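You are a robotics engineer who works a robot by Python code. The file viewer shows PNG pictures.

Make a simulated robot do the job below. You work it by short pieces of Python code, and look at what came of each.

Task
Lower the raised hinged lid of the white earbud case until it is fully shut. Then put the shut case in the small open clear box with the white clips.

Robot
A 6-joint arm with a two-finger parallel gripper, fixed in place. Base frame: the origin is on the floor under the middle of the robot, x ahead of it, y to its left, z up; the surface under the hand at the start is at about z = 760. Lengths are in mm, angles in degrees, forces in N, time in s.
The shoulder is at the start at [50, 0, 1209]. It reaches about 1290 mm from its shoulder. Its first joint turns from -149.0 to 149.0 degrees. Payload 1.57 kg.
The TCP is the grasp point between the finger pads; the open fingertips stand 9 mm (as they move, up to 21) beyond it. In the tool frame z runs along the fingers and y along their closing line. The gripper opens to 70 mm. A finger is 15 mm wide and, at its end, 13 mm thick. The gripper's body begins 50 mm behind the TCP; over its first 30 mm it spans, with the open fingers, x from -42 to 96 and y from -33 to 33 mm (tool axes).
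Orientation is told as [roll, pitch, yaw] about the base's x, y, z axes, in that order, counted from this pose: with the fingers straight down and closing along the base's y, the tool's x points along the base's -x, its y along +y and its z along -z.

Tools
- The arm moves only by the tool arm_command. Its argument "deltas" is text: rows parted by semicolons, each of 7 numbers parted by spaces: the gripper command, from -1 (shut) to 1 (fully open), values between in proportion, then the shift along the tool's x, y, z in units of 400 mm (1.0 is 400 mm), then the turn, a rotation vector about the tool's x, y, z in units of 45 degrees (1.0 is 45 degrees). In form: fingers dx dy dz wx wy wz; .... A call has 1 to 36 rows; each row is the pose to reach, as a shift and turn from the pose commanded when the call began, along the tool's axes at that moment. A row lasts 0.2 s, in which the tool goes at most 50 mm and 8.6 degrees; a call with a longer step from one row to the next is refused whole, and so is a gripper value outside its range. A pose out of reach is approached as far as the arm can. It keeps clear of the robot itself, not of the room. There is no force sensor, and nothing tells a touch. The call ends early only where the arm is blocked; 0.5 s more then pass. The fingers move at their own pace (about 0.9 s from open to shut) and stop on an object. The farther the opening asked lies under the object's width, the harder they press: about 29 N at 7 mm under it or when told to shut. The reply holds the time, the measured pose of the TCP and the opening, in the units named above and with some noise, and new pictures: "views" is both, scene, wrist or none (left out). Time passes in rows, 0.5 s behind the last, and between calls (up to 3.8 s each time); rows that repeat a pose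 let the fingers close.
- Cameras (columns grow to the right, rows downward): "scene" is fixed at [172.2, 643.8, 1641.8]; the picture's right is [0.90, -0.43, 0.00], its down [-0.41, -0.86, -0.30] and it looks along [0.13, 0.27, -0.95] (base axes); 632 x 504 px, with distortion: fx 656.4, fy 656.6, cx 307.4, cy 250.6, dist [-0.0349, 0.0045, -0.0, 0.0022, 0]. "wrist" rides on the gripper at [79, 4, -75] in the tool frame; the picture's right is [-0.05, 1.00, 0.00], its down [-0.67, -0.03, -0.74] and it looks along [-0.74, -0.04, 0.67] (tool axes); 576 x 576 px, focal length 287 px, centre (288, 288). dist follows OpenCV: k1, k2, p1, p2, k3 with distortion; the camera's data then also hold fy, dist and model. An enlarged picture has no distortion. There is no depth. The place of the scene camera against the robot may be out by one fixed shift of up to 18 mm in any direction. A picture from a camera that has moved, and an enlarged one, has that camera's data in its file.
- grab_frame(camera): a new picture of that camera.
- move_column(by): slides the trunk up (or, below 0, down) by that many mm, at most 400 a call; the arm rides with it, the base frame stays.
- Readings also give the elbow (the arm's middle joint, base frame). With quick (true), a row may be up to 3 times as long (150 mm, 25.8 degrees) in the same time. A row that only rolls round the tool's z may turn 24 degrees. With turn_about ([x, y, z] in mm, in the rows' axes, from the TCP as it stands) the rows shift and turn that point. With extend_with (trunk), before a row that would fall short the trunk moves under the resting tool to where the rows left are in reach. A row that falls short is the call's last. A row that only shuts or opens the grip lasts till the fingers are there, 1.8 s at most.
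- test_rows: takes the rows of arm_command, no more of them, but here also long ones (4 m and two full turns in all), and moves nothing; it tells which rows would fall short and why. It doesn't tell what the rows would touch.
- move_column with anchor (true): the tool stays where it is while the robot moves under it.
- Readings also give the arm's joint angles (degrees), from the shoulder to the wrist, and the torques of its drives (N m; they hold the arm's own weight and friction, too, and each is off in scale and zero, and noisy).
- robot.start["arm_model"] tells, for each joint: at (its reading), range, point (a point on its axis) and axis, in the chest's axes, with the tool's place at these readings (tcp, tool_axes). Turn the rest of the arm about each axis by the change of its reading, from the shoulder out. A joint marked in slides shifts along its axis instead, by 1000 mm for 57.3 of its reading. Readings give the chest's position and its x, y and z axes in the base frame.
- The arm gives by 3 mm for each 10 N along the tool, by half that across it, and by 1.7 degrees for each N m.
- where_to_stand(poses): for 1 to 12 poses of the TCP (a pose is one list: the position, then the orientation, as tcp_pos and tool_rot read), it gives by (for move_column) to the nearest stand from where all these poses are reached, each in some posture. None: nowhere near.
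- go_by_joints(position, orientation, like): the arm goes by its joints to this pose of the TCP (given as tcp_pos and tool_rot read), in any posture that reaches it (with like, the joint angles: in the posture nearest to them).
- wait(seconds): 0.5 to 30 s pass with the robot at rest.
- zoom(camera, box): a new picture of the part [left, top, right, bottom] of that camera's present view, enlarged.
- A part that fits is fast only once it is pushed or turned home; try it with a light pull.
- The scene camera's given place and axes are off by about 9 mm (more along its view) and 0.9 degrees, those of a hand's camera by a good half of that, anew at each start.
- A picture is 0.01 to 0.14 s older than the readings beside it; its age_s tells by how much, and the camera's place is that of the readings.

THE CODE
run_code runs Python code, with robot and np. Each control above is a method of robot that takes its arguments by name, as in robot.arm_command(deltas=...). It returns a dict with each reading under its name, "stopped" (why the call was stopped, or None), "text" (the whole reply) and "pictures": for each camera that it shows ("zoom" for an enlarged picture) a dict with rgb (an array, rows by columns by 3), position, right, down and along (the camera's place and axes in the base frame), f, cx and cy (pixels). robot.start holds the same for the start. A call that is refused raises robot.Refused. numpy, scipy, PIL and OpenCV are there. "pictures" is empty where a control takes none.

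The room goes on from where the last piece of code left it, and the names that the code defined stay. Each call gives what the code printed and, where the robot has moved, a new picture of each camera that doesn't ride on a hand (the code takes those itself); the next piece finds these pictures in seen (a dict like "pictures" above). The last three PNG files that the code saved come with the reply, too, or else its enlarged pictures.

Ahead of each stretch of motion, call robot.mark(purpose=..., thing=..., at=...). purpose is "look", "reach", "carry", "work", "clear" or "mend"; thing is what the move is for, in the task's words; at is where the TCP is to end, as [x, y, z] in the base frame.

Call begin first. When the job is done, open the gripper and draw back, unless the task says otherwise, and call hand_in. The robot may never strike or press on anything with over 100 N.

Request:
begin()

```text
The code runs in /workdir/runs/start0.
t: 0.0
tcp_pos: [496.3, 791.3, 1022.4]
tool_rot: [0.0, 0.0, -0.1]
opening: 69.5
joint angles: [-60.6, 0.0, 11.1, 13.5, 0.0, -90.0, 60.5]
joint torques: [0.09, -0.07, -0.24, -0.13, 0.01, -0.02, -0.01]
elbow: [447.1, 704.3, 1209.5]
trunk travel left (down, up): [-704.0, 266.0]
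chest position: [1.0, -0.1, 1208.0]
chest axes: [[1.0, 0.0003, 0.0], [-0.0003, 1.0, -0.0001], [0.0, 0.0001, 1.0]]
at 0 s; pictures: scene
```

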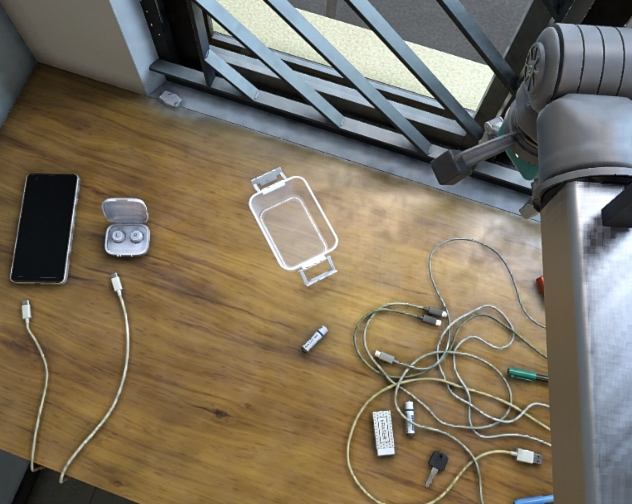

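```python
import json
for k,v in robot.start.items():
    if k!='pictures': print(k, v)
for k,v in robot.start['pictures'].items():
    print(k,{a:(b if a!='rgb' else b.shape) for a,b in v.items()})
z1=robot.zoom(camera='scene',box=[85,180,175,270])
z2=robot.zoom(camera='scene',box=[225,155,365,295])
w=robot.grab_frame(camera='wrist')
from PIL import Image
Image.fromarray(z1['pictures']['zoom']['rgb']).save('z1.png')
Image.fromarray(z2['pictures']['zoom']['rgb']).save('z2.png')
Image.fromarray(w['pictures']['wrist']['rgb']).save('w.png')
for r in (z1,z2,w):
    print(r['text'])
    for k,v in r['pictures'].items():
        print(k,{a:(b if a!='rgb' else b.shape) for a,b in v.items()})
```

```text
stopped None
text t: 0.0
tcp_pos: [496.3, 791.3, 1022.4]
tool_rot: [0.0, 0.0, -0.1]
opening: 69.5
joint angles: [-60.6, 0.0, 11.1, 13.5, 0.0, -90.0, 60.5]
joint torques: [0.09, -0.07, -0.24, -0.13, 0.01, -0.02, -0.01]
elbow: [447.1, 704.3, 1209.5]
trunk travel left (down, up): [-704.0, 266.0]
chest position: [1.0, -0.1, 1208.0]
chest axes: [[1.0, 0.0003, 0.0], [-0.0003, 1.0, -0.0001], [0.0, 0.0001, 1.0]]
t 0.0
tcp_pos [496.3, 791.3, 1022.4]
tool_rot [0.0, 0.0, -0.1]
opening 69.5
joint angles [-60.6, 0.0, 11.1, 13.5, 0.0, -90.0, 60.5]
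joint torques [0.09, -0.07, -0.24, -0.13, 0.01, -0.02, -0.01]
elbow [447.1, 704.3, 1209.5]
trunk travel left (down, up) [-704.0, 266.0]
chest position [1.0, -0.1, 1208.0]
chest axes [[1.0, 0.0003, 0.0], [-0.0003, 1.0, -0.0001], [0.0, 0.0001, 1.0]]
arm_model {'at': [-60.57, 0.0, 11.12, 13.46, 0.0, -90.0, 60.55], 'range': [[-147.0, 147.0], [0.0, 0.0], [0.0, 18.0], [0.0, 18.0], [-164.0, 164.0], [-115.0, 115.0], [-172.0, 172.0]], 'point': [[50.0, -0.1, -109.8], [49.9, -0.1, 0.2], [322.2, 482.5, 0.2], [447.4, 704.5, 0.2], [447.4, 704.5, 0.2], [496.5, 791.6, 0.3], [496.5, 791.6, -64.7]], 'axis': [[0.0, 0.0001, -1.0], [0.0, 0.0, 0.0], [0.4913, 0.871, 0.0001], [0.4913, 0.871, 0.0001], [0.4913, 0.871, 0.0001], [0.871, -0.4913, 0.0], [0.0001, 0.0, -1.0]], 'slides': [False, False, True, True, False, False, False], 'tcp': [496.5, 791.6, -185.8], 'tool_axes': [[-1.0, -0.0005, -0.0001], [-0.0004, 1.0, 0.0], [0.0001, 0.0, -1.0]]}
scene {'position': array([ 172.2,  643.8, 1641.8]), 'right': array([ 0.9022, -0.4312,  0.    ]), 'down': array([-0.4118, -0.8617, -0.2965]), 'along': array([ 0.1279,  0.2676, -0.955 ]), 'f': 656.4, 'cx': 307.4, 'cy': 250.6, 'fy': 656.6, 'dist': array([-0.0349,  0.0045, -0.    ,  0.0022,  0.    ]), 'model': 'radial', 'age_s': 0.116, 'rgb': (504, 632, 3)}
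wrist {'position': array([ 417.7,  795.6, 1098.1]), 'right': array([ 5.270e-02,  9.986e-01, -9.000e-04]), 'down': array([ 0.6666, -0.0346,  0.7446]), 'along': array([ 0.7436, -0.0399, -0.6675]), 'f': 287.1, 'cx': 288.0, 'cy': 288.0, 'age_s': 0.026, 'rgb': (576, 576, 3)}
5.57 times; it has an f, cx and cy of its own
zoom {'position': array([ 172.2,  643.8, 1641.8]), 'right': array([ 0.9022, -0.4312,  0.    ]), 'down': array([-0.4118, -0.8617, -0.2965]), 'along': array([ 0.1279,  0.2676, -0.955 ]), 'f': 3655.2, 'cx': 1309.1, 'cy': 395.4, 'age_s': 0.116, 'rgb': (504, 632, 3)}
3.60 times; it has an f, cx and cy of its own
zoom {'position': array([ 172.2,  643.8, 1641.8]), 'right': array([ 0.9022, -0.4312,  0.    ]), 'down': array([-0.4118, -0.8617, -0.2965]), 'along': array([ 0.1279,  0.2676, -0.955 ]), 'f': 2362.3, 'cx': 360.8, 'cy': 344.4, 'age_s': 0.116, 'rgb': (504, 632, 3)}
taken
wrist {'position': array([ 417.7,  795.6, 1098.1]), 'right': array([ 5.270e-02,  9.986e-01, -9.000e-04]), 'down': array([ 0.6666, -0.0346,  0.7446]), 'along': array([ 0.7436, -0.0399, -0.6675]), 'f': 287.1, 'cx': 288.0, 'cy': 288.0, 'age_s': 0.026, 'rgb': (576, 576, 3)}
at 0 s; pictures: z1.png, z2.png, w.png
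```

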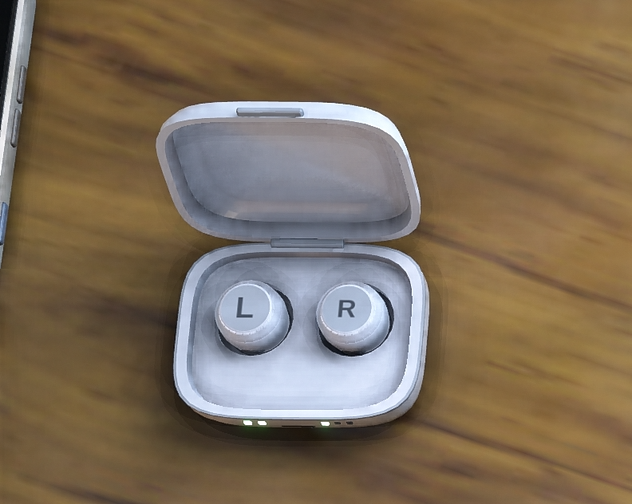

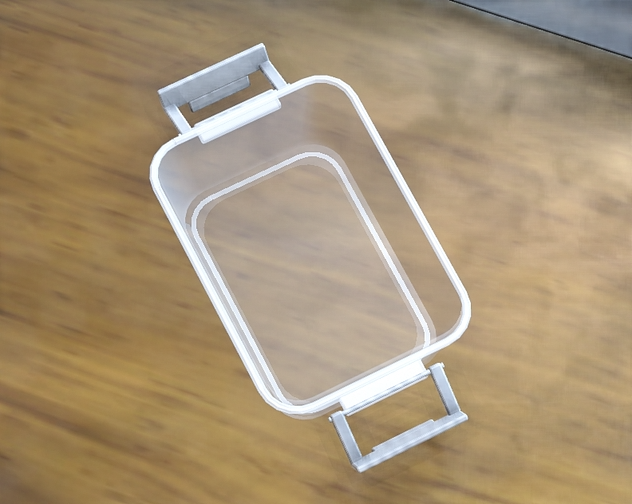

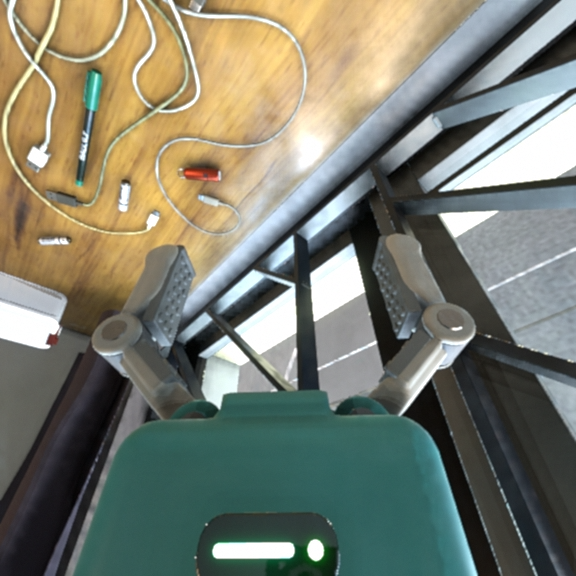

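```python
import cv2
from scipy.spatial.transform import Rotation as Rot
np.set_printoptions(precision=1,suppress=True)
def ray(p,u,v):
    if 'dist' in p and p['dist'] is not None:
        K=np.array([[p['f'],0,p['cx']],[0,p.get('fy',p['f']),p['cy']],[0,0,1]])
        x,y=cv2.undistortPoints(np.array([[[u,v]]],float),K,np.array(p['dist'],float))[0,0]
    else:
        x=(u-p['cx'])/p['f'];y=(v-p['cy'])/p['f']
    d=x*np.array(p['right'])+y*np.array(p['down'])+np.array(p['along'])
    return np.array(p['position'],float),d/np.linalg.norm(d)
def onz(p,u,v,z):
    o,d=ray(p,u,v); return o+d*(z-o[2])/d[2]
def proj(p,X):
    X=np.atleast_2d(X)-np.array(p['position'])
    c=np.stack([X@p['right'],X@p['down'],X@p['along']],1)
    if 'dist' in p and p['dist'] is not None:
        K=np.array([[p['f'],0,p['cx']],[0,p.get('fy',p['f']),p['cy']],[0,0,1]])
        return cv2.projectPoints(c,np.zeros(3),np.zeros(3),K,np.array(p['dist'],float))[0][:,0]
    return np.stack([p['cx']+p['f']*c[:,0]/c[:,2],p['cy']+p['f']*c[:,1]/c[:,2]],1)
def tri(obs):
    A=np.zeros((3,3));b=np.zeros(3);rs=[]
    for p,u,v in obs:
        o,d=ray(p,u,v);M=np.eye(3)-np.outer(d,d);A+=M;b+=M@o;rs.append((M,o))
    X=np.linalg.solve(A,b)
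    return X,[np.linalg.norm(M@(X-o)) for M,o in rs]
S0=robot.start['pictures']['scene'];Z1=z1['pictures']['zoom'];Z2=z2['pictures']['zoom'];W0=w['pictures']['wrist']
print('case')
for n,(u,v) in dict(hingeL=(271,243),hingeR=(345,243),left=(179,335),right=(426,335),front=(295,421),L=(243,307),R=(346,308),lidtop=(270,113)).items():
    print(n,onz(Z1,u,v,782))
print('box')
for n,(u,v) in dict(a=(140,158),b=(338,62),c=(482,333),d=(280,428)).items():
    print(n,onz(Z2,u,v,810))
for n,(u,v) in dict(a=(184,203),b=(330,140),c=(440,350),d=(292,418)).items():
    print(n,onz(Z2,u,v,762))
print('sill',[onz(S0,u,v,760) for u,v in [(147,97),(300,145),(520,218),(38,63),(0,125),(0,450),(130,503)]])
print('phone',[onz(S0,u,v,768) for u,v in [(25,173),(80,175),(68,284),(9,281)]])
print('plug',onz(S0,113,273,763))
print(tri([(S0,509,372),(W0,94,70)]))
print(tri([(S0,541,459),(W0,35,172)]))
print(tri([(S0,445,239),(W0,265,15)]))
Image.fromarray(S0['rgb']).resize((1264,1008),Image.LANCZOS).save('s.png')
```

```text
case
hingeL [  70.8 1032.4  782. ]
hingeR [  87.5 1024.4  782. ]
left [  41.7 1019.5  782. ]
right [ 96.8 993.1 782. ]
front [ 59.6 986.3 782. ]
L [  58.6 1019.5  782. ]
R [  81.5 1008.3  782. ]
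lidtop [  82.9 1065.1  782. ]
box
a [240.1 979.4 810. ]
b [324.5 982.8 810. ]
c [325.9 861.6 810. ]
d [243.2 860.8 810. ]
a [252.  973.7 762. ]
b [315.9 973.  762. ]
c [316.9 875.  762. ]
d [253.2 874.9 762. ]
sill [array([ 175.1, 1217.8,  760. ]), array([ 351. , 1043.5,  760. ]), array([585.8, 803.8, 760. ]), array([  42.5, 1349.2,  760. ]), array([ -44.1, 1271.2,  760. ]), array([-188. ,  818.6,  760. ]), array([-57.1, 686. , 760. ])]
phone [array([ -32.1, 1173.7,  768. ]), array([  40.1, 1135.3,  768. ]), array([-30.1, 987.7, 768. ]), array([-103.5, 1027.5,  768. ])]
plug [ 31.3 977.4 763. ]
(array([462.3, 620.1, 777.4]), [np.float64(8.246331141800676), np.float64(8.246331141800525)])
(array([487.5, 521.5, 800.5]), [np.float64(57.91844828745521), np.float64(57.918448287455405)])
(array([427.7, 788.1, 907.6]), [np.float64(6.47190144753958), np.float64(6.471901447539746)])
at 0 s; pictures: s.png
```

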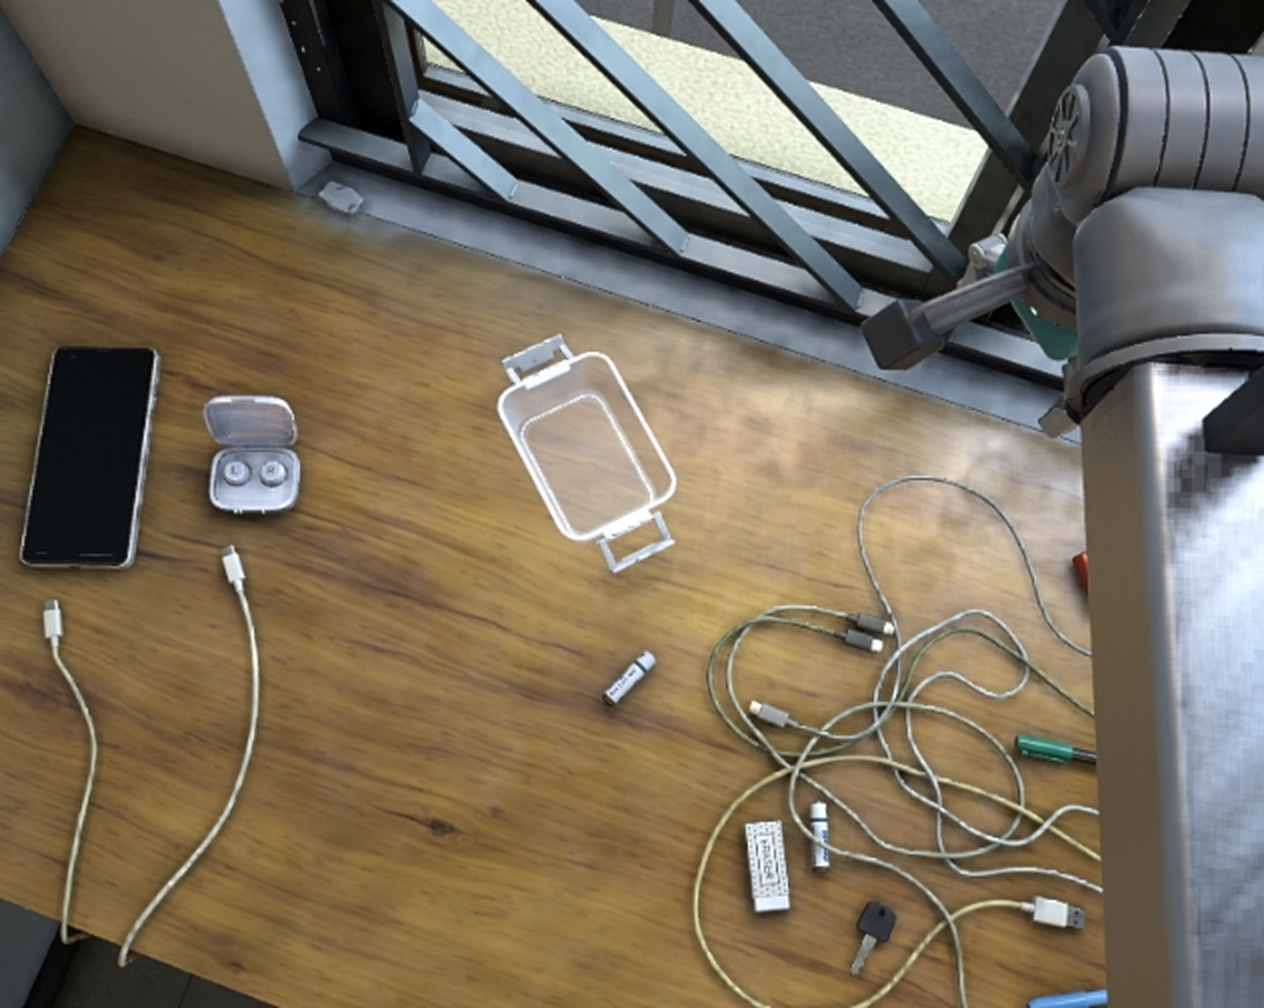

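```python
R0=np.array([[-1,0,0],[0,1,0],[0,0,-1.]])
def Rm(rpy): return Rot.from_euler('xyz',rpy,degrees=True).as_matrix()@R0
cmd={'p':np.array(robot.start['tcp_pos'],float),'R':Rm(robot.start['tool_rot']),'g':1.0}
def row(g,p,R,base=None):
    b=base or cmd
    d=b['R'].T@(np.array(p)-b['p'])/400
    wv=Rot.from_matrix(b['R'].T@R).as_rotvec(degrees=True)/45
    return ' '.join(f'{x:.5f}' for x in [g,*d,*wv])
for p,y in [([496,791,1000],0),([496,791,960],0),([496,791,850],0),([250,920,1022],-10),([95,1060,850],-25.5),([95,1060,780],-25.5)]:
    r=robot.test_rows(deltas=row(1,p,Rm([0,0,y])))
    print(p,r['text'])
print(robot.where_to_stand(poses=[[95,1060,850,0,0,-25.5],[69,1006,785,0,0,-25.5],[284,922,860,0,0,0]])['text'])
print(robot.where_to_stand(poses=[[95,1060,850,0,0,-25.5]])['text'])
```

```text
[496, 791, 1000] would fall short: row 1 (row 1: the arm can't take that pose from this posture; short by 22.0 mm and 0.0 degrees; no clear posture reaches the last pose from here; with extend_with the robot looks for a place from which the rows are in reach)
[496, 791, 960] would fall short: row 1 (row 1: the arm can't take that pose from this posture; short by 62.0 mm and 0.0 degrees; no clear posture reaches the last pose from here; with extend_with the robot looks for a place from which the rows are in reach)
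[496, 791, 850] would fall short: row 1 (row 1: the arm can't take that pose from this posture; short by 172.0 mm and 0.0 degrees; no clear posture reaches the last pose from here; with extend_with the robot looks for a place from which the rows are in reach)
[250, 920, 1022] every row is in reach
[95, 1060, 850] would fall short: row 1 (row 1: the arm can't take that pose from this posture; short by 509.0 mm and 25.0 degrees; no clear posture reaches the last pose from here; with extend_with the robot looks for a place from which the rows are in reach)
[95, 1060, 780] would fall short: row 1 (row 1: the arm can't take that pose from this posture; short by 538.0 mm and 25.0 degrees; no clear posture reaches the last pose from here; with extend_with the robot looks for a place from which the rows are in reach)
by: None
by: None
at 0 s; pictures: scene
```

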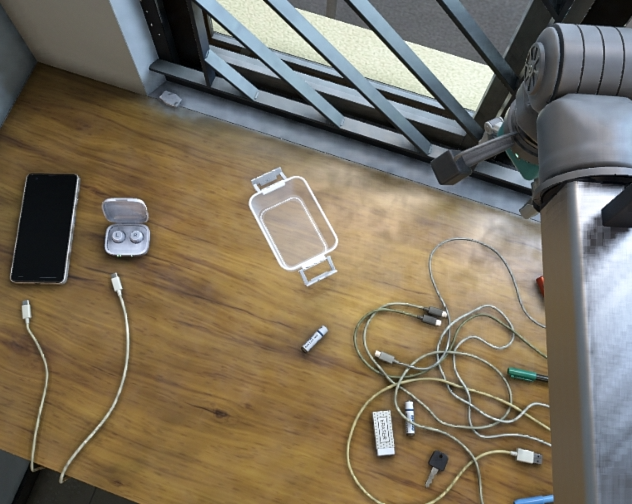

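```python
for p,y in [([496.3,791.3,1020],0),([496.3,791.3,1017],0),([496.3,791.3,1012],0),([496.3,791.3,1030],0),([95,1060,1022.4],-25.5),([69,1006,1022.4],-25.5),([69,1006,1022.4],64.5),([95,1100,1022.4],-25.5)]:
    r=robot.test_rows(deltas=row(1,p,Rm([0,0,y])))
    print(p,y,r['text'])
for z in [1022.4,1000,972.4,950,922.4,900,872.4,850,822.4,800,772.4]:
    print(z,robot.where_to_stand(poses=[[69,1006,z,0,0,-25.5]])['text'])
print(r.keys())
help(robot.move_column); help(robot.arm_command)
```

```text
[496.3, 791.3, 1020] 0 every row is in reach
[496.3, 791.3, 1017] 0 would fall short: row 1 (row 1: the arm can't take that pose from this posture; short by 5.0 mm and 0.0 degrees; no clear posture reaches the last pose from here; with extend_with the robot looks for a place from which the rows are in reach)
[496.3, 791.3, 1012] 0 would fall short: row 1 (row 1: the arm can't take that pose from this posture; short by 10.0 mm and 0.0 degrees; no clear posture reaches the last pose from here; with extend_with the robot looks for a place from which the rows are in reach)
[496.3, 791.3, 1030] 0 would fall short: row 1 (row 1: the arm can't take that pose from this posture; short by 8.0 mm and 0.0 degrees; no clear posture reaches the last pose from here; it does with the tool turned by [-15.0, 0.0, 0.0] degrees about the base axes; with extend_with the robot looks for a place from which the rows are in reach)
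[95, 1060, 1022.4] -25.5 every row is in reach
[69, 1006, 1022.4] -25.5 every row is in reach
[69, 1006, 1022.4] 64.5 every row is in reach
[95, 1100, 1022.4] -25.5 every row is in reach
1022.4 by: 0.0
1000 by: None
972.4 by: None
950 by: None
922.4 by: -100.0
900 by: None
872.4 by: None
850 by: None
822.4 by: -200.0
800 by: None
772.4 by: None
dict_keys(['stopped', 'text', 'every row is in reach', 'pictures'])
Help on function call in module __main__:

call(**given)

Help on function call in module __main__:

call(**given)
at 0 s; pictures: scene
```

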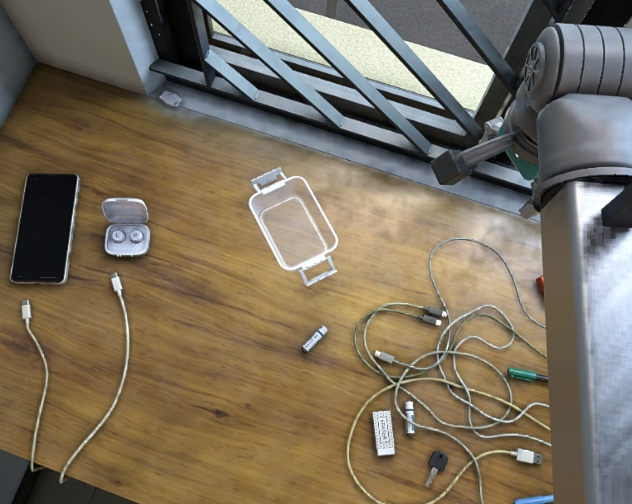

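```python
from scipy.spatial.transform import Slerp
cmd={'p':np.array([496.3,791.4,1022.3]),'R':Rm([0,0,0]),'g':1.0}
LOG=[]
def brief(r):
    print({k:r[k] for k in ['t','tcp_pos','tool_rot','opening','joint angles','joint torques','chest position','stopped'] if k in r})
def ease(n):
    s=np.arange(1,n+1)/n
    return 0.5-0.5*np.cos(np.pi*s)
def line(p,R,g=None,n=None,vmax=40,wmax=6):
    p=np.array(p,float); g=cmd['g'] if g is None else g
    ang=np.degrees(Rot.from_matrix(cmd['R'].T@R).magnitude())
    if n is None: n=max(2,int(np.ceil(1.58*max(np.linalg.norm(p-cmd['p'])/vmax,ang/wmax))))
    sl=Slerp([0,1],Rot.from_matrix([cmd['R'],R]))
    return [(g,cmd['p']+(p-cmd['p'])*s,sl(min(s,1)).as_matrix()) for s in ease(n)]
def txt(rows): return '; '.join(row(*x) for x in rows)
def run(rows,**kw):
    r=robot.arm_command(deltas=txt(rows),**kw)
    cmd.update(g=rows[-1][0],p=np.array(rows[-1][1],float),R=rows[-1][2])
    LOG.append(r); brief(r)
    return r
def col(by):
    r=robot.move_column(by=float(by)); cmd['p']=cmd['p']+[0,0,by]; LOG.append(r); brief(r); return r
def zoom(cam,box,name=None):
    p=robot.zoom(camera=cam,box=[int(round(b)) for b in box])['pictures']['zoom']
    if name: Image.fromarray(p['rgb']).save(name)
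    return p
def grab(cam,name=None):
    p=robot.grab_frame(camera=cam)['pictures'][cam]
    if name: Image.fromarray(p['rgb']).save(name)
    return p
robot.mark(purpose='reach',thing='raised lid of the white earbud case',at=[85,1040,830])
rows=line([255,952,1022.3],Rm([0,0,-15]))
print(robot.test_rows(deltas=txt(rows))['text'])
r=run(rows)
print(r['text'])
W1=grab('wrist','w.png')
print(proj(W1,[[284,922,790],[69,1006,780]]))
c=proj(W1,[284,922,790])[0]
W1b=zoom('wrist',[c[0]-100,max(0,c[1]-100),c[0]+100,max(0,c[1]-100)+200],'z1.png')
```

```text
every row is in reach
{'t': 3.0, 'tcp_pos': [255.0, 951.6, 1021.4], 'tool_rot': [0.0, 0.0, -14.8], 'opening': 69.5, 'joint angles': [-77.9, 0.0, 13.1, 15.2, 0.0, -90.0, 92.6], 'joint torques': [0.45, -0.05, -0.25, -0.2, 0.1, 0.06, -0.05], 'chest position': [0.9, -0.1, 1208.0], 'stopped': None}
t: 3.0
tcp_pos: [255.0, 951.6, 1021.4]
tool_rot: [0.0, 0.0, -14.8]
opening: 69.5
joint angles: [-77.9, 0.0, 13.1, 15.2, 0.0, -90.0, 92.6]
joint torques: [0.45, -0.05, -0.25, -0.2, 0.1, 0.06, -0.05]
elbow: [233.5, 856.9, 1207.3]
joints allow a turn about the tool's z of: [80.0, -260.0]
trunk travel left (down, up): [-704.0, 266.0]
chest position: [0.9, -0.1, 1208.0]
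chest axes: [[1.0, 0.0003, 0.0], [-0.0003, 1.0, -0.0001], [0.0, 0.0001, 1.0]]
[[ 268.9  139.2]
 [ 277.1 -419.5]]
at 3 s; pictures: scene, w.png, z1.png
```

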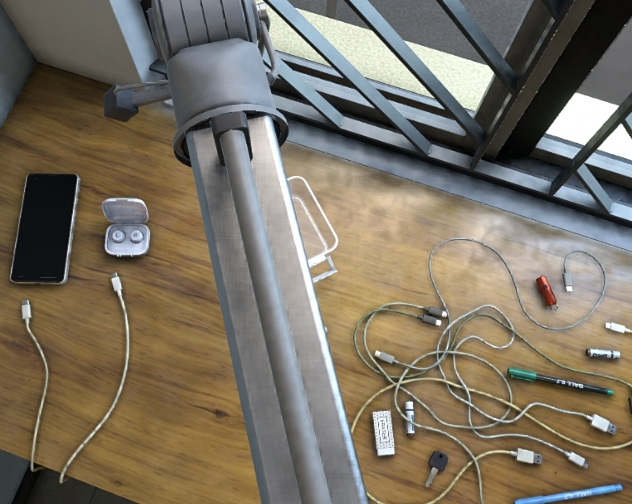

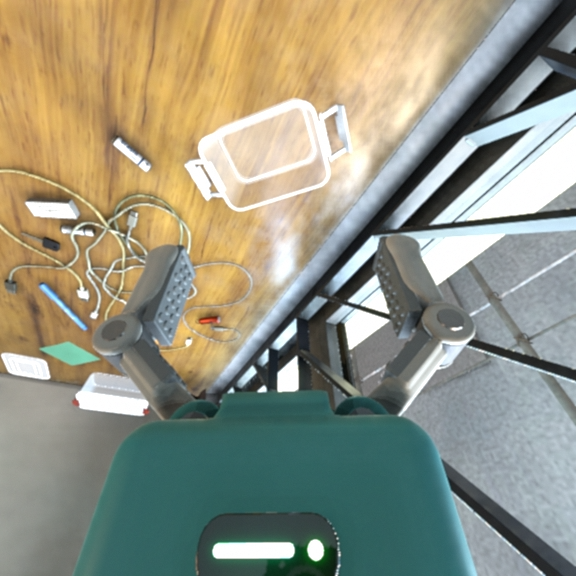

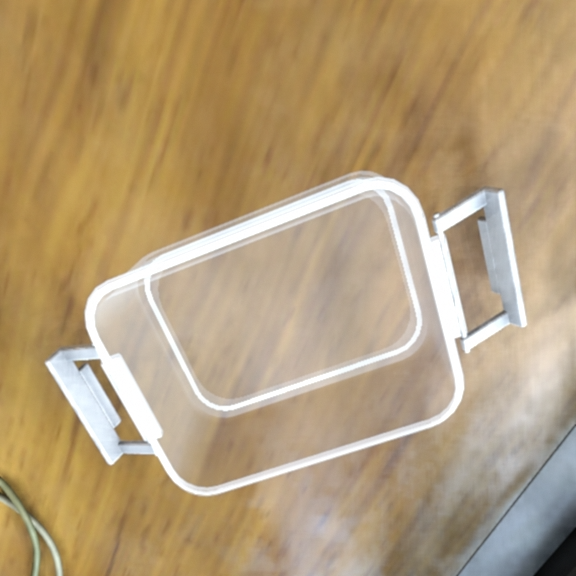

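```python
S1=seen['scene']
for n,a,b in [('N east',(264,44),(526,325)),('N west',(158,93),(503,190)),('S east',(467,418),(112,463)),('S west',(358,471),(47,363)),('pinNW',(181,135),(437,215)),('pinSE',(442,365),(160,450))]:
    print(n,tri([(Z2,*a),(W1b,*b)]))
for z in (800,810,820):
    print(z,[onz(W1b,u,v,z) for u,v in [(130,272),(350,183),(230,487),(425,428),(94,345),(168,470),(421,215),(462,370)]])
print([onz(W1b,u,v,763) for u,v in [(180,250),(340,195),(245,404),(390,352),(150,300),(195,385),(392,215),(416,300)]])
Wfar=zoom('wrist',[0,320,160,480],'z1.png')
Wb=zoom('wrist',[40,110,200,270],'z2.png')
Sb=zoom('scene',[290,310,470,490],'z3.png')
```

```text
N east (array([301.1, 995.5, 829.9]), [np.float64(2.771733976613826), np.float64(2.771733976613685)])
N west (array([258.7, 993.8, 833. ]), [np.float64(4.641077071818614), np.float64(4.641077071818426)])
S east (array([311.1, 836.9, 811. ]), [np.float64(5.181504637220399), np.float64(5.181504637220405)])
S west (array([267.7, 835.6, 812.1]), [np.float64(6.268569950772229), np.float64(6.268569950772283)])
pinNW (array([259.7, 975.2, 831.4]), [np.float64(4.528289758594833), np.float64(4.528289758594686)])
pinSE (array([310.9, 858.2, 813.6]), [np.float64(4.761879367307173), np.float64(4.761879367307363)])
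800 [array([259.4, 875. , 800. ]), array([257. , 953.4, 800. ]), array([346.2, 873.9, 800. ]), array([345. , 956.5, 800. ]), array([277.5, 850.8, 800. ]), array([331.3, 853.1, 800. ]), array([272.5, 972.5, 800. ]), array([326.7, 974.8, 800. ])]
810 [array([256.7, 878.4, 810. ]), array([254.3, 954.2, 810. ]), array([340.5, 877.3, 810. ]), array([339.4, 957.2, 810. ]), array([274.1, 855. , 810. ]), array([326.1, 857.2, 810. ]), array([269.3, 972.6, 810. ]), array([321.7, 974.9, 810. ])]
820 [array([253.9, 881.9, 820. ]), array([251.7, 955. , 820. ]), array([334.8, 880.7, 820. ]), array([333.7, 957.8, 820. ]), array([270.8, 859.2, 820. ]), array([321. , 861.4, 820. ]), array([266.1, 972.8, 820. ]), array([316.7, 974.9, 820. ])]
[array([268.3, 883.9, 763. ]), array([269.3, 946.1, 763. ]), array([331.7, 883.5, 763. ]), array([328.9, 948.3, 763. ]), array([281. , 864.9, 763. ]), array([317.5, 866.8, 763. ]), array([281.1, 962. , 763. ]), array([312.4, 963.2, 763. ])]
at 3 s; pictures: z1.png, z2.png, z3.png
```

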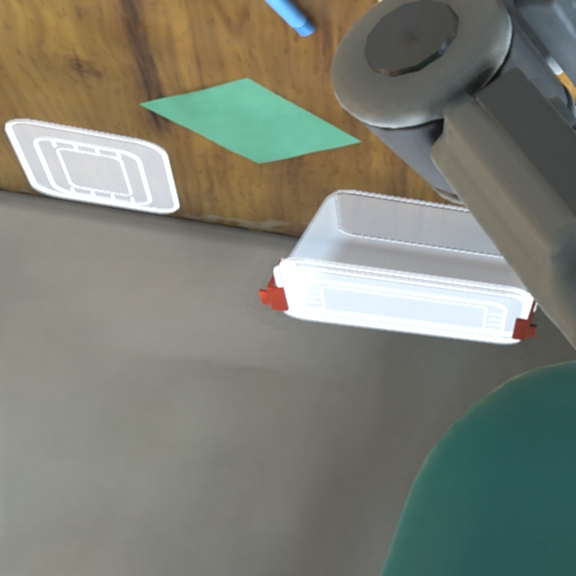

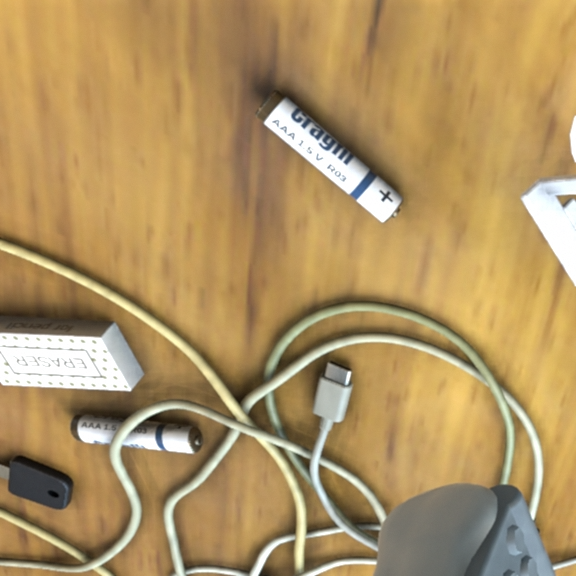

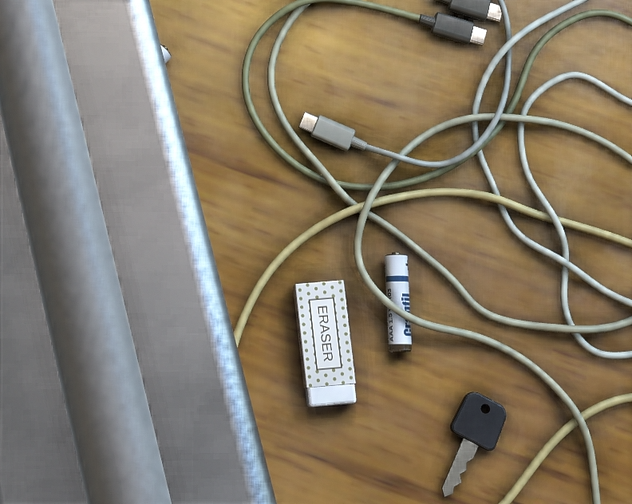

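```python
robot.mark(purpose='reach',thing='raised lid of the white earbud case',at=[96,1023,825])
rows=line([96,1023,1022.3],Rm([0,0,-25.5]),n=7)
rows[-1]=(1.0,np.array([96,1023,1014.3]),rows[-1][2])
r=run(rows)
print(r['text'])
```

```text
{'t': 4.7, 'tcp_pos': [103.2, 1021.3, 1023.0], 'tool_rot': [0.0, -0.1, -24.9], 'opening': 69.5, 'joint angles': [-87.1, 0.0, 14.5, 16.6, -0.2, -90.2, 112.0], 'joint torques': [0.21, -0.03, 0.03, 0.08, 0.12, 0.11, -0.06], 'chest position': [1.0, -0.2, 1208.0], 'stopped': None}
t: 4.7
tcp_pos: [103.2, 1021.3, 1023.0]
tool_rot: [0.0, -0.1, -24.9]
opening: 69.5
joint angles: [-87.1, 0.0, 14.5, 16.6, -0.2, -90.2, 112.0]
joint torques: [0.21, -0.03, 0.03, 0.08, 0.12, 0.11, -0.06]
elbow: [96.5, 920.1, 1207.7]
out of reach, approached as far as the arm can: row 7 (row 7: the arm can't take that pose from this posture; short by 11.0 mm and 0.0 degrees)
joints allow a turn about the tool's z of: [60.0, -280.0]
trunk travel left (down, up): [-704.0, 266.0]
chest position: [1.0, -0.2, 1208.0]
chest axes: [[1.0, 0.0003, -0.0001], [-0.0003, 1.0, 0.0], [0.0001, 0.0, 1.0]]
at 5 s; pictures: scene
```

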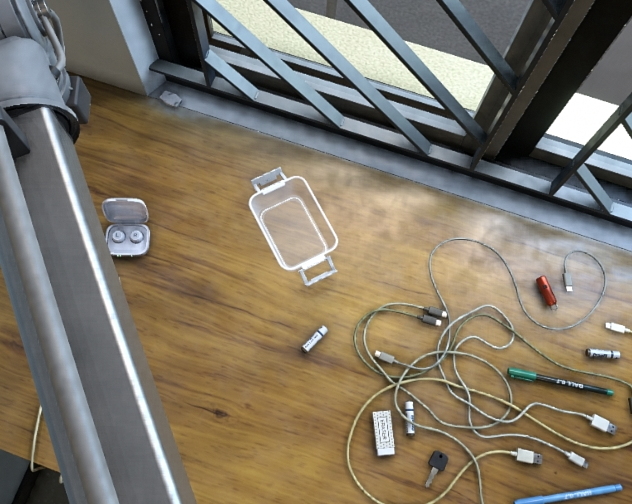

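```python
cmd.update(p=np.array([103.2,1021.3,1022.8]),R=Rm([0,-0.1,-24.9]))
W2=grab('wrist','w.png')
c=proj(W2,[88,1005,790])[0];print(c, W2['position'])
W2c=zoom('wrist',[c[0]-70,max(0,c[1]-70),c[0]+70,max(0,c[1]-70)+140],'z1.png')
c=proj(W2,[298,915,790])[0];print(c)
W2b=zoom('wrist',[c[0]-60,c[1]-60,c[0]+60,c[1]+60],'z2.png')
```

```text
[264.2  87.7] [  32.8 1058.5 1098.2]
[286.2 268. ]
at 5 s; pictures: w.png, z1.png, z2.png
```

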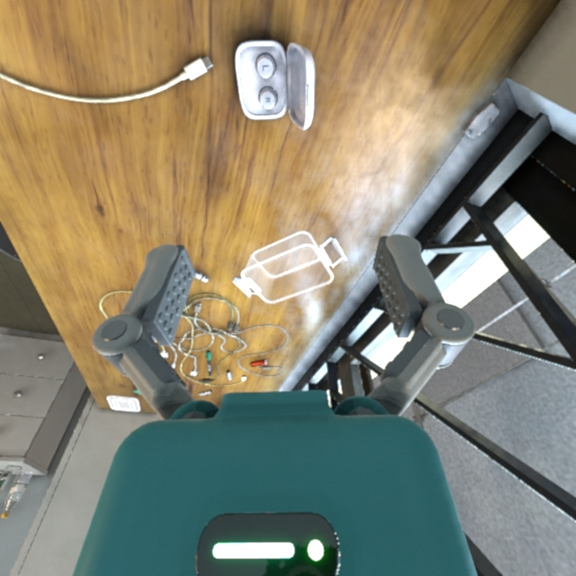

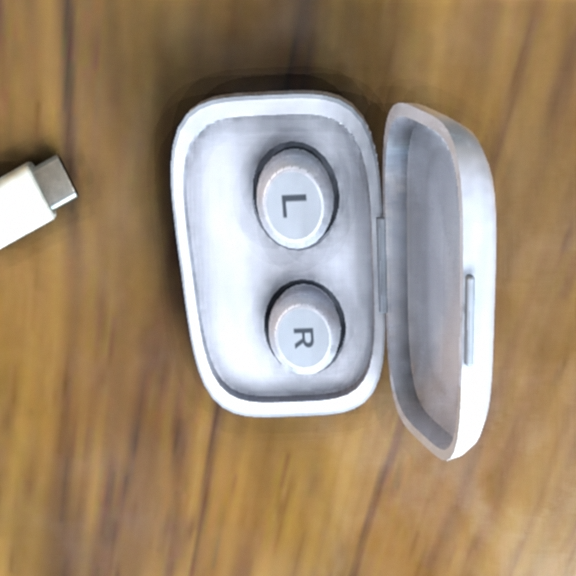

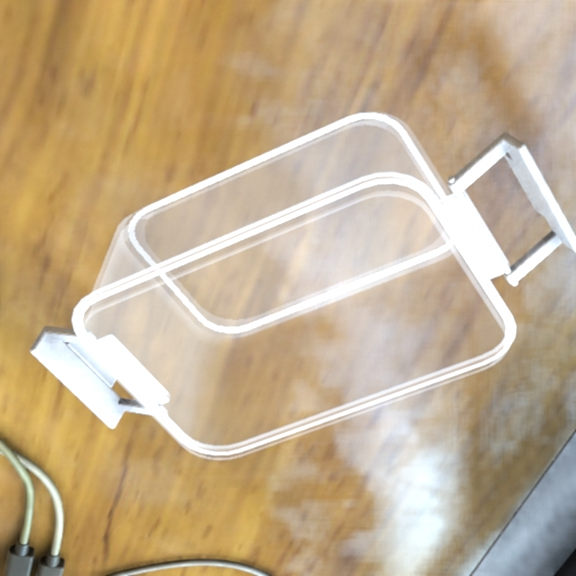

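```python
for n,a,b in [('pinNW',(437,215),(452,181)),('pinNE',(467,350),(513,283)),('N west',(503,190),(524,145)),('S west',(47,363),(31,352)),('S east',(112,463),(113,429)),('lipS w',(119,354),(113,336)),('lipS e',(162,435),(171,400))]:
    print(n,tri([(W1b,*a),(W2b,*b)]))
print('ring',[onz(W2b,u,v,763) for u,v in [(160,201),(330,128),(270,319),(420,256),(160,269),(185,300),(412,150),(432,180)]])
for z in (810,815,820):print('rim',z,[onz(W2b,u,v,z) for u,v in [(120,287),(350,187),(260,445),(460,371),(490,300),(180,435)]])
for z in (778,782,786):
    print(z)
    for n,(u,v) in dict(hingeL=(381,218),hingeR=(384,312),left=(275,94),right=(295,416),front1=(172,190),front2=(195,350),L=(294,206),R=(304,338),back1=(379,180),back2=(384,350)).items():
        print(n,onz(W2c,u,v,z),end='; ')
    print()
for z in (822,828,834): print(z,[onz(W2c,u,v,z) for u,v in [(470,275),(468,365),(462,320),(495,320)]])
```

```text
pinNW (array([275.2, 978.2, 797.8]), [np.float64(0.9266981914757026), np.float64(0.926698191475512)])
pinNE (array([322. , 978.7, 796.6]), [np.float64(0.7352699732837882), np.float64(0.7352699732838555)])
N west (array([ 275.9, 1000. ,  793.8]), [np.float64(0.8699047500922434), np.float64(0.8699047500921547)])
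S west (array([280. , 829.3, 795. ]), [np.float64(0.743810111845782), np.float64(0.7438101118458428)])
S east (array([323.6, 832. , 796.3]), [np.float64(0.7509774780407945), np.float64(0.7509774780409431)])
lipS w (array([284.9, 857.3, 796.3]), [np.float64(1.1763764885657857), np.float64(1.1763764885661299)])
lipS e (array([318. , 858.3, 798.2]), [np.float64(1.3018672464863719), np.float64(1.30186724648643)])
ring [array([268. , 884.3, 763. ]), array([267.6, 945.3, 763. ]), array([331.5, 889.4, 763. ]), array([328.7, 947.7, 763. ]), array([293.3, 868.4, 763. ]), array([309.7, 868.1, 763. ]), array([286.9, 963.7, 763. ]), array([300.7, 964.4, 763. ])]
rim 810 [array([257.4, 880.9, 810. ]), array([254.9, 956.9, 810. ]), array([340.4, 881.4, 810. ]), array([337.7, 954.3, 810. ]), array([313. , 974.2, 810. ]), array([323.5, 860.8, 810. ])]
rim 815 [array([253.5, 884. , 815. ]), array([251.1, 958.7, 815. ]), array([335.1, 884.5, 815. ]), array([332.4, 956.1, 815. ]), array([308.1, 975.7, 815. ]), array([318.5, 864.2, 815. ])]
rim 820 [array([249.6, 887. , 820. ]), array([247.2, 960.4, 820. ]), array([329.7, 887.6, 820. ]), array([327.1, 957.9, 820. ]), array([303.3, 977.2, 820. ]), array([313.4, 867.6, 820. ])]
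778
hingeL [  88.7 1027.6  778. ]; hingeR [ 104.6 1019.8  778. ]; left [  59.9 1018.   778. ]; right [113.7 990.2 778. ]; front1 [ 63.  989.7 778. ]; front2 [ 90.5 976.7 778. ]; L [  77.9 1011.7  778. ]; R [ 100.4 1000.7  778. ]; back1 [  82.6 1030.3  778. ]; back2 [ 111.4 1016.2  778. ]; 
782
hingeL [  88.  1027.9  782. ]; hingeR [ 103.7 1020.3  782. ]; left [  59.6 1018.5  782. ]; right [112.6 991.1 782. ]; front1 [ 62.6 990.6 782. ]; front2 [ 89.7 977.7 782. ]; L [  77.3 1012.3  782. ]; R [  99.6 1001.5  782. ]; back1 [  82.  1030.7  782. ]; back2 [ 110.4 1016.7  782. ]; 
786
hingeL [  87.3 1028.3  786. ]; hingeR [ 102.8 1020.8  786. ]; left [  59.3 1019.   786. ]; right [111.6 992.  786. ]; front1 [ 62.3 991.5 786. ]; front2 [ 89.  978.7 786. ]; L [  76.7 1012.9  786. ]; R [  98.7 1002.2  786. ]; back1 [  81.3 1031.   786. ]; back2 [ 109.4 1017.3  786. ]; 
822 [array([  97.2, 1042.9,  822. ]), array([ 111.1, 1036. ,  822. ]), array([ 103.3, 1038.3,  822. ]), array([ 106.4, 1044.2,  822. ])]
828 [array([  95.8, 1043.3,  828. ]), array([ 109.4, 1036.5,  828. ]), array([ 101.8, 1038.8,  828. ]), array([ 104.8, 1044.5,  828. ])]
834 [array([  94.4, 1043.6,  834. ]), array([ 107.7, 1037. ,  834. ]), array([ 100.2, 1039.2,  834. ]), array([ 103.2, 1044.8,  834. ])]
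at 5 s; pictures: none, as the robot has not moved
```

```python
A=np.array([np.cos(np.radians(-25.5)),np.sin(np.radians(-25.5)),0]);B=np.array([-A[1],A[0],0])
def ab(X): X=np.array(X);return np.array([X@A,X@B,X[2]])
def xy(a,b,z): return a*A+b*B+[0,0,z]
robot.mark(purpose='reach',thing='raised lid of the white earbud case',at=[103,1021,822])
r=col(-160)
W3=grab('wrist','w.png')
c=proj(W3,[90,1010,795])[0];print(c, W3['position'])
W3c=zoom('wrist',[c[0]-110,max(0,c[1]-110),c[0]+110,max(0,c[1]-110)+220],'z1.png')
W3f=zoom('wrist',[330,200,510,380],'z2.png')
```

```text
{'t': 7.0, 'tcp_pos': [101.4, 1020.8, 862.7], 'tool_rot': [0.0, 0.0, -24.8], 'opening': 69.5, 'joint angles': [-87.1, 0.0, 14.5, 16.6, -0.1, -90.1, 111.9], 'joint torques': [0.09, -0.03, -0.17, -0.11, 0.01, 0.02, -0.01], 'chest position': [-0.6, 0.2, 1048.1], 'stopped': None}
[257.5 178.1] [  31.9 1059.   938.8]
at 7 s; pictures: scene, w.png, z1.png, z2.png
```

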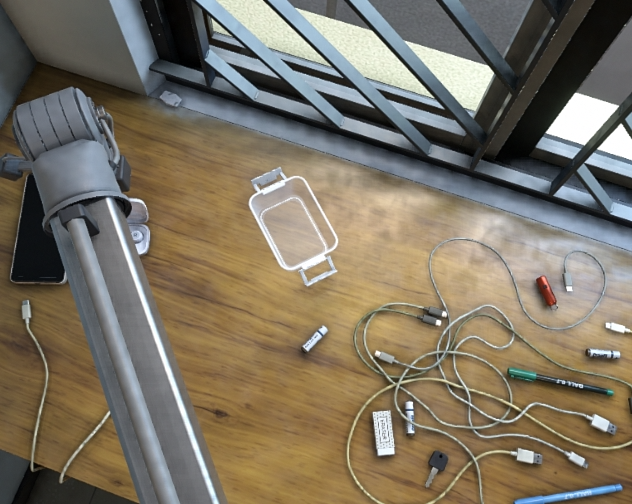

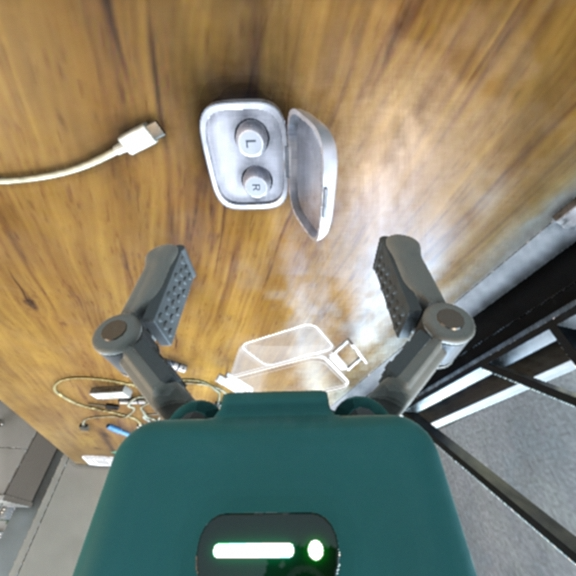

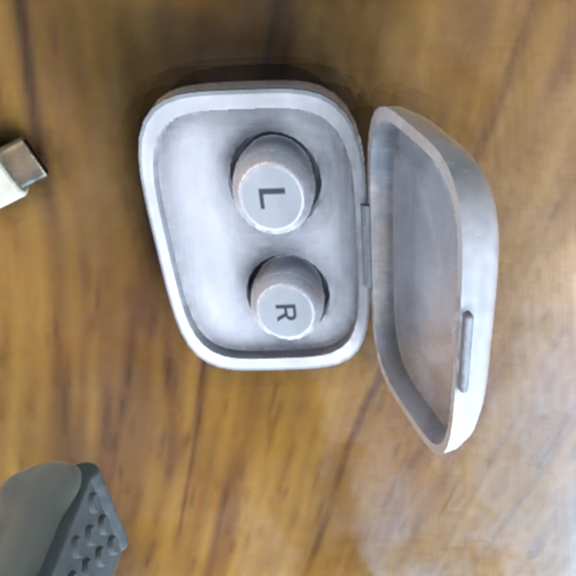

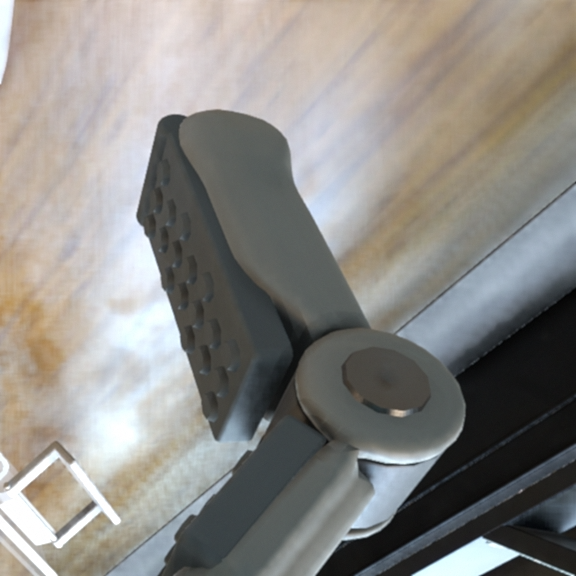

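```python
for n,a,b in [('hingeL',(381,218),(365,205)),('hingeR',(384,312),(368,287)),('L',(294,206),(272,197)),('R',(304,338),(286,312)),('tabL',(470,275),(468,312)),('tabR',(468,365),(463,391)),('plug1',(57,155),(22,138)),('plug2',(77,196),(47,175))]:
    X,e=tri([(W2c,*a),(W3c,*b)]);print(n,ab(X),np.round(e,1))
rr=LOG[-1];P=np.array(rr['tcp_pos']);Rr=Rm(rr['tool_rot'])
print('tcp',ab(P))
def tool(p,u,v,x,P=None,Rr=None):
    o,d=ray(p,u,v);o=Rr.T@(o-P);d=Rr.T@d
    return o+d*(x-o[0])/d[0]
print('cam',Rr.T@(W3['position']-P))
for n,(u,v),x in [('pad tip near',(163,118),7.5),('pad tip far',(137,215),-7.5),('pad base near',(256,352),7.5),('pad base far',(215,440),-7.5),('tip outer',(288,145),5),('knuckle c',(387,378),11),('knuckle out',(466,410),10)]:
    print(n,tool(W3f,u,v,x,P,Rr))
print('left pad tip near',tool(W3c,97,464,7.5,P,Rr),'far',tool(W3c,128,543,-7.5,P,Rr))
for z in (780,783): print(z,[ab(onz(W3c,u,v,z)) for u,v in [(250,90),(280,370),(141,170),(175,310),(365,170),(369,310)]])
```

```text
hingeL [-362.4  965.8  778.1] [0.1 0.1]
hingeR [-344.7  965.7  778.5] [0.1 0.1]
L [-365.7  947.1  780.4] [0.2 0.2]
R [-341.   946.9  781.2] [0.2 0.2]
tabL [-360.8  983.4  820. ] [0.2 0.2]
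tabR [-345.4  983.3  820.5] [0.3 0.3]
plug1 [-374.1  894.4  765.7] [0.3 0.3]
plug2 [-366.7  897.1  766. ] [0.2 0.2]
tcp [-347.9  965.   862.7]
cam [ 79.1   5.5 -76.1]
pad tip near [ 7.5 37.7 12.7]
pad tip far [-7.5 36.8 11.4]
pad base near [  7.5  38.9 -22.8]
pad base far [ -7.5  38.3 -23.2]
tip outer [ 5.  52.4  9.8]
knuckle c [ 11.   47.7 -28.7]
knuckle out [ 10.   53.6 -31.6]
left pad tip near [  7.5 -39.8  12.7] far [ -7.5 -39.   10.5]
780 [array([-384.4,  945.8,  780. ]), array([-325.3,  943.6,  780. ]), array([-371.6,  922. ,  780. ]), array([-341.8,  921.8,  780. ]), array([-369.8,  966.3,  780. ]), array([-340. ,  965.8,  780. ])]
783 [array([-385.2,  946.2,  783. ]), array([-327.2,  944.1,  783. ]), array([-372.7,  922.9,  783. ]), array([-343.4,  922.7,  783. ]), array([-370.9,  966.3,  783. ]), array([-341.7,  965.9,  783. ])]
at 7 s; pictures: none, as the robot has not moved
```

```python
r=col(-47)
W4=grab('wrist'); W4c=zoom('wrist',[180,130,440,390],'z1.png')
cmd.update(p=np.array(r['tcp_pos'],float),R=Rm([0,0,-24.85]))
print(ab(cmd['p']))
```

```text
{'t': 8.1, 'tcp_pos': [102.3, 1022.2, 815.2], 'tool_rot': [0.0, 0.0, -24.8], 'opening': 69.5, 'joint angles': [-87.1, 0.0, 14.5, 16.6, -0.1, -90.1, 111.9], 'joint torques': [0.05, -0.05, 0.17, -0.18, 0.01, 0.0, 0.0], 'chest position': [-0.4, -0.5, 1000.9], 'stopped': None}
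[-347.7  966.7  815.2]
at 8 s; pictures: scene, z1.png
```

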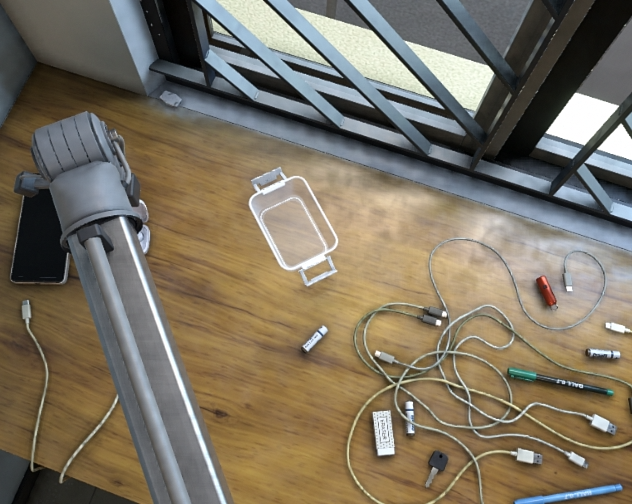

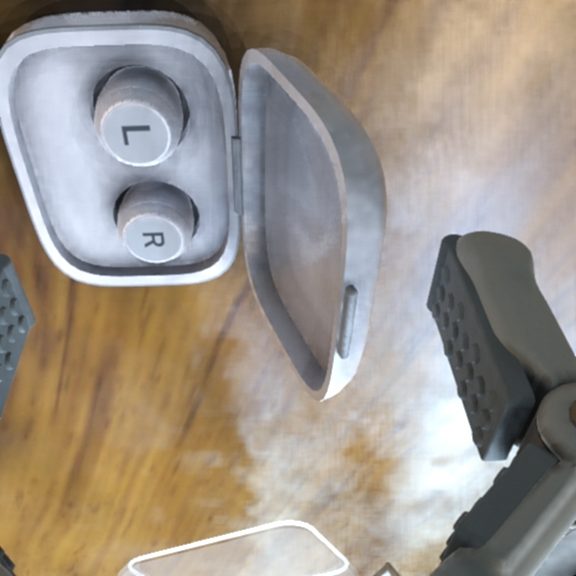

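```python
cmd.update(p=np.array([102.0,1021.5,815.5]))
tgt=xy(-348.3,928,815.5)
robot.mark(purpose='work',thing='raised lid of the white earbud case',at=[float(x) for x in tgt])
r=run(line(tgt,Rm([0,0,-25.3]),n=9))
W5=grab('wrist','w.png'); W5c=zoom('wrist',[220,110,480,370],'z1.png')
print(ab(r['tcp_pos']))
print(proj(W5c,[xy(-362.4,965.8,778.1),xy(-365.7,947.1,780.4),xy(-341,946.9,781.2)]))
```

```text
{'t': 10.3, 'tcp_pos': [85.6, 987.6, 815.7], 'tool_rot': [-0.1, -0.1, -25.3], 'opening': 69.5, 'joint angles': [-87.9, 0.0, 13.5, 15.6, -0.1, -90.1, 113.3], 'joint torques': [0.35, -0.07, 0.42, 0.16, 0.02, -0.02, -0.04], 'chest position': [0.4, 0.3, 1001.6], 'stopped': None}
[-347.9  928.2  815.7]
[[346.6 168.3]
 [250.2 162.8]
 [241.9 273.3]]
at 10 s; pictures: scene, w.png, z1.png
```

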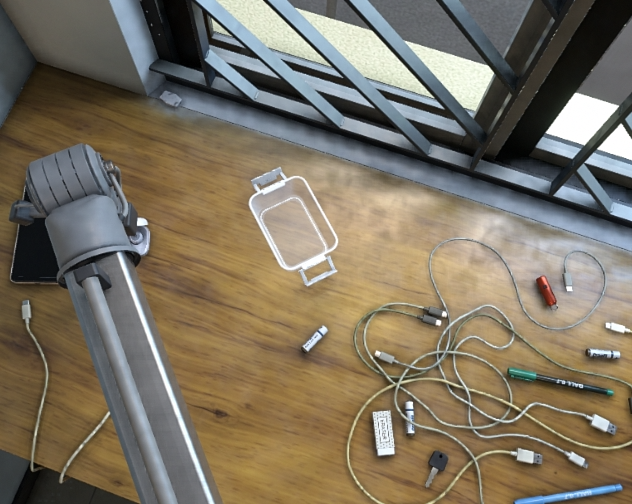

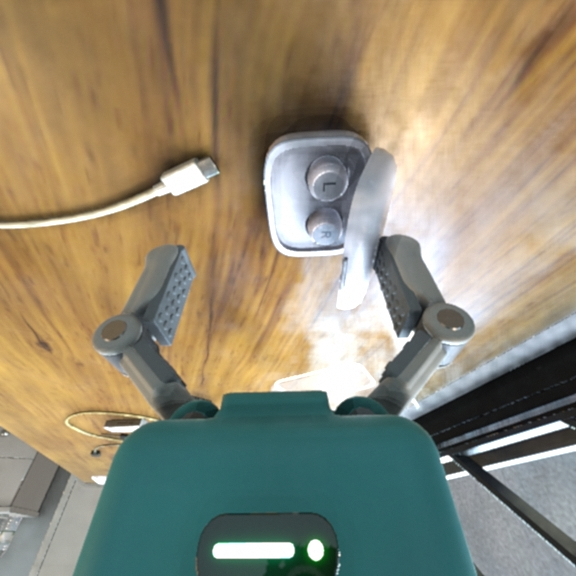

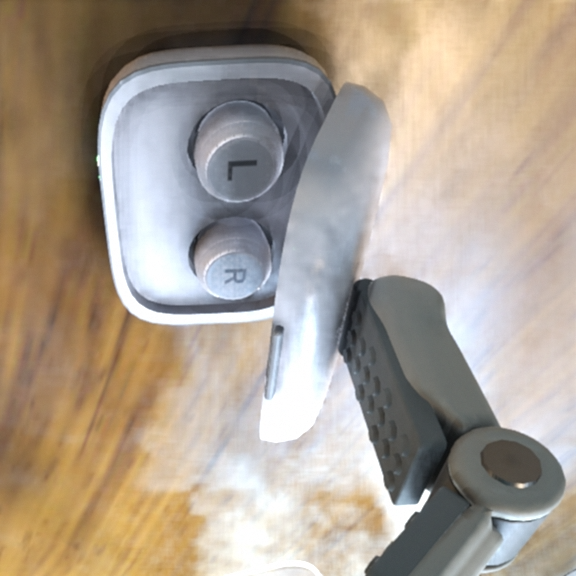

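```python
tgt=xy(-348.3,897,815.5)
robot.mark(purpose='work',thing='raised lid of the white earbud case',at=[float(x) for x in xy(-348.3,897,795)])
r=run(line(tgt,Rm([0,0,-25.5]),n=8))
W6=grab('wrist','w.png'); W6c=zoom('wrist',[280,110,500,330],'z1.png')
print(ab(r['tcp_pos']))
print(proj(W6c,[xy(-384.4,945.8,779),xy(-371.6,922,779),xy(-341.8,921.8,779)]))
```

```text
{'t': 12.1, 'tcp_pos': [71.7, 959.6, 814.8], 'tool_rot': [0.0, -0.3, -25.8], 'opening': 69.5, 'joint angles': [-88.7, 0.0, 12.7, 14.8, -0.1, -90.1, 114.5], 'joint torques': [0.86, -0.06, -0.08, 0.03, -0.01, -0.04, -0.02], 'chest position': [0.4, 0.3, 1001.6], 'stopped': None}
[-348.4  897.   814.8]
[[351.8  59.5]
 [172.5 157.9]
 [156.7 315.1]]
at 12 s; pictures: scene, w.png, z1.png
```

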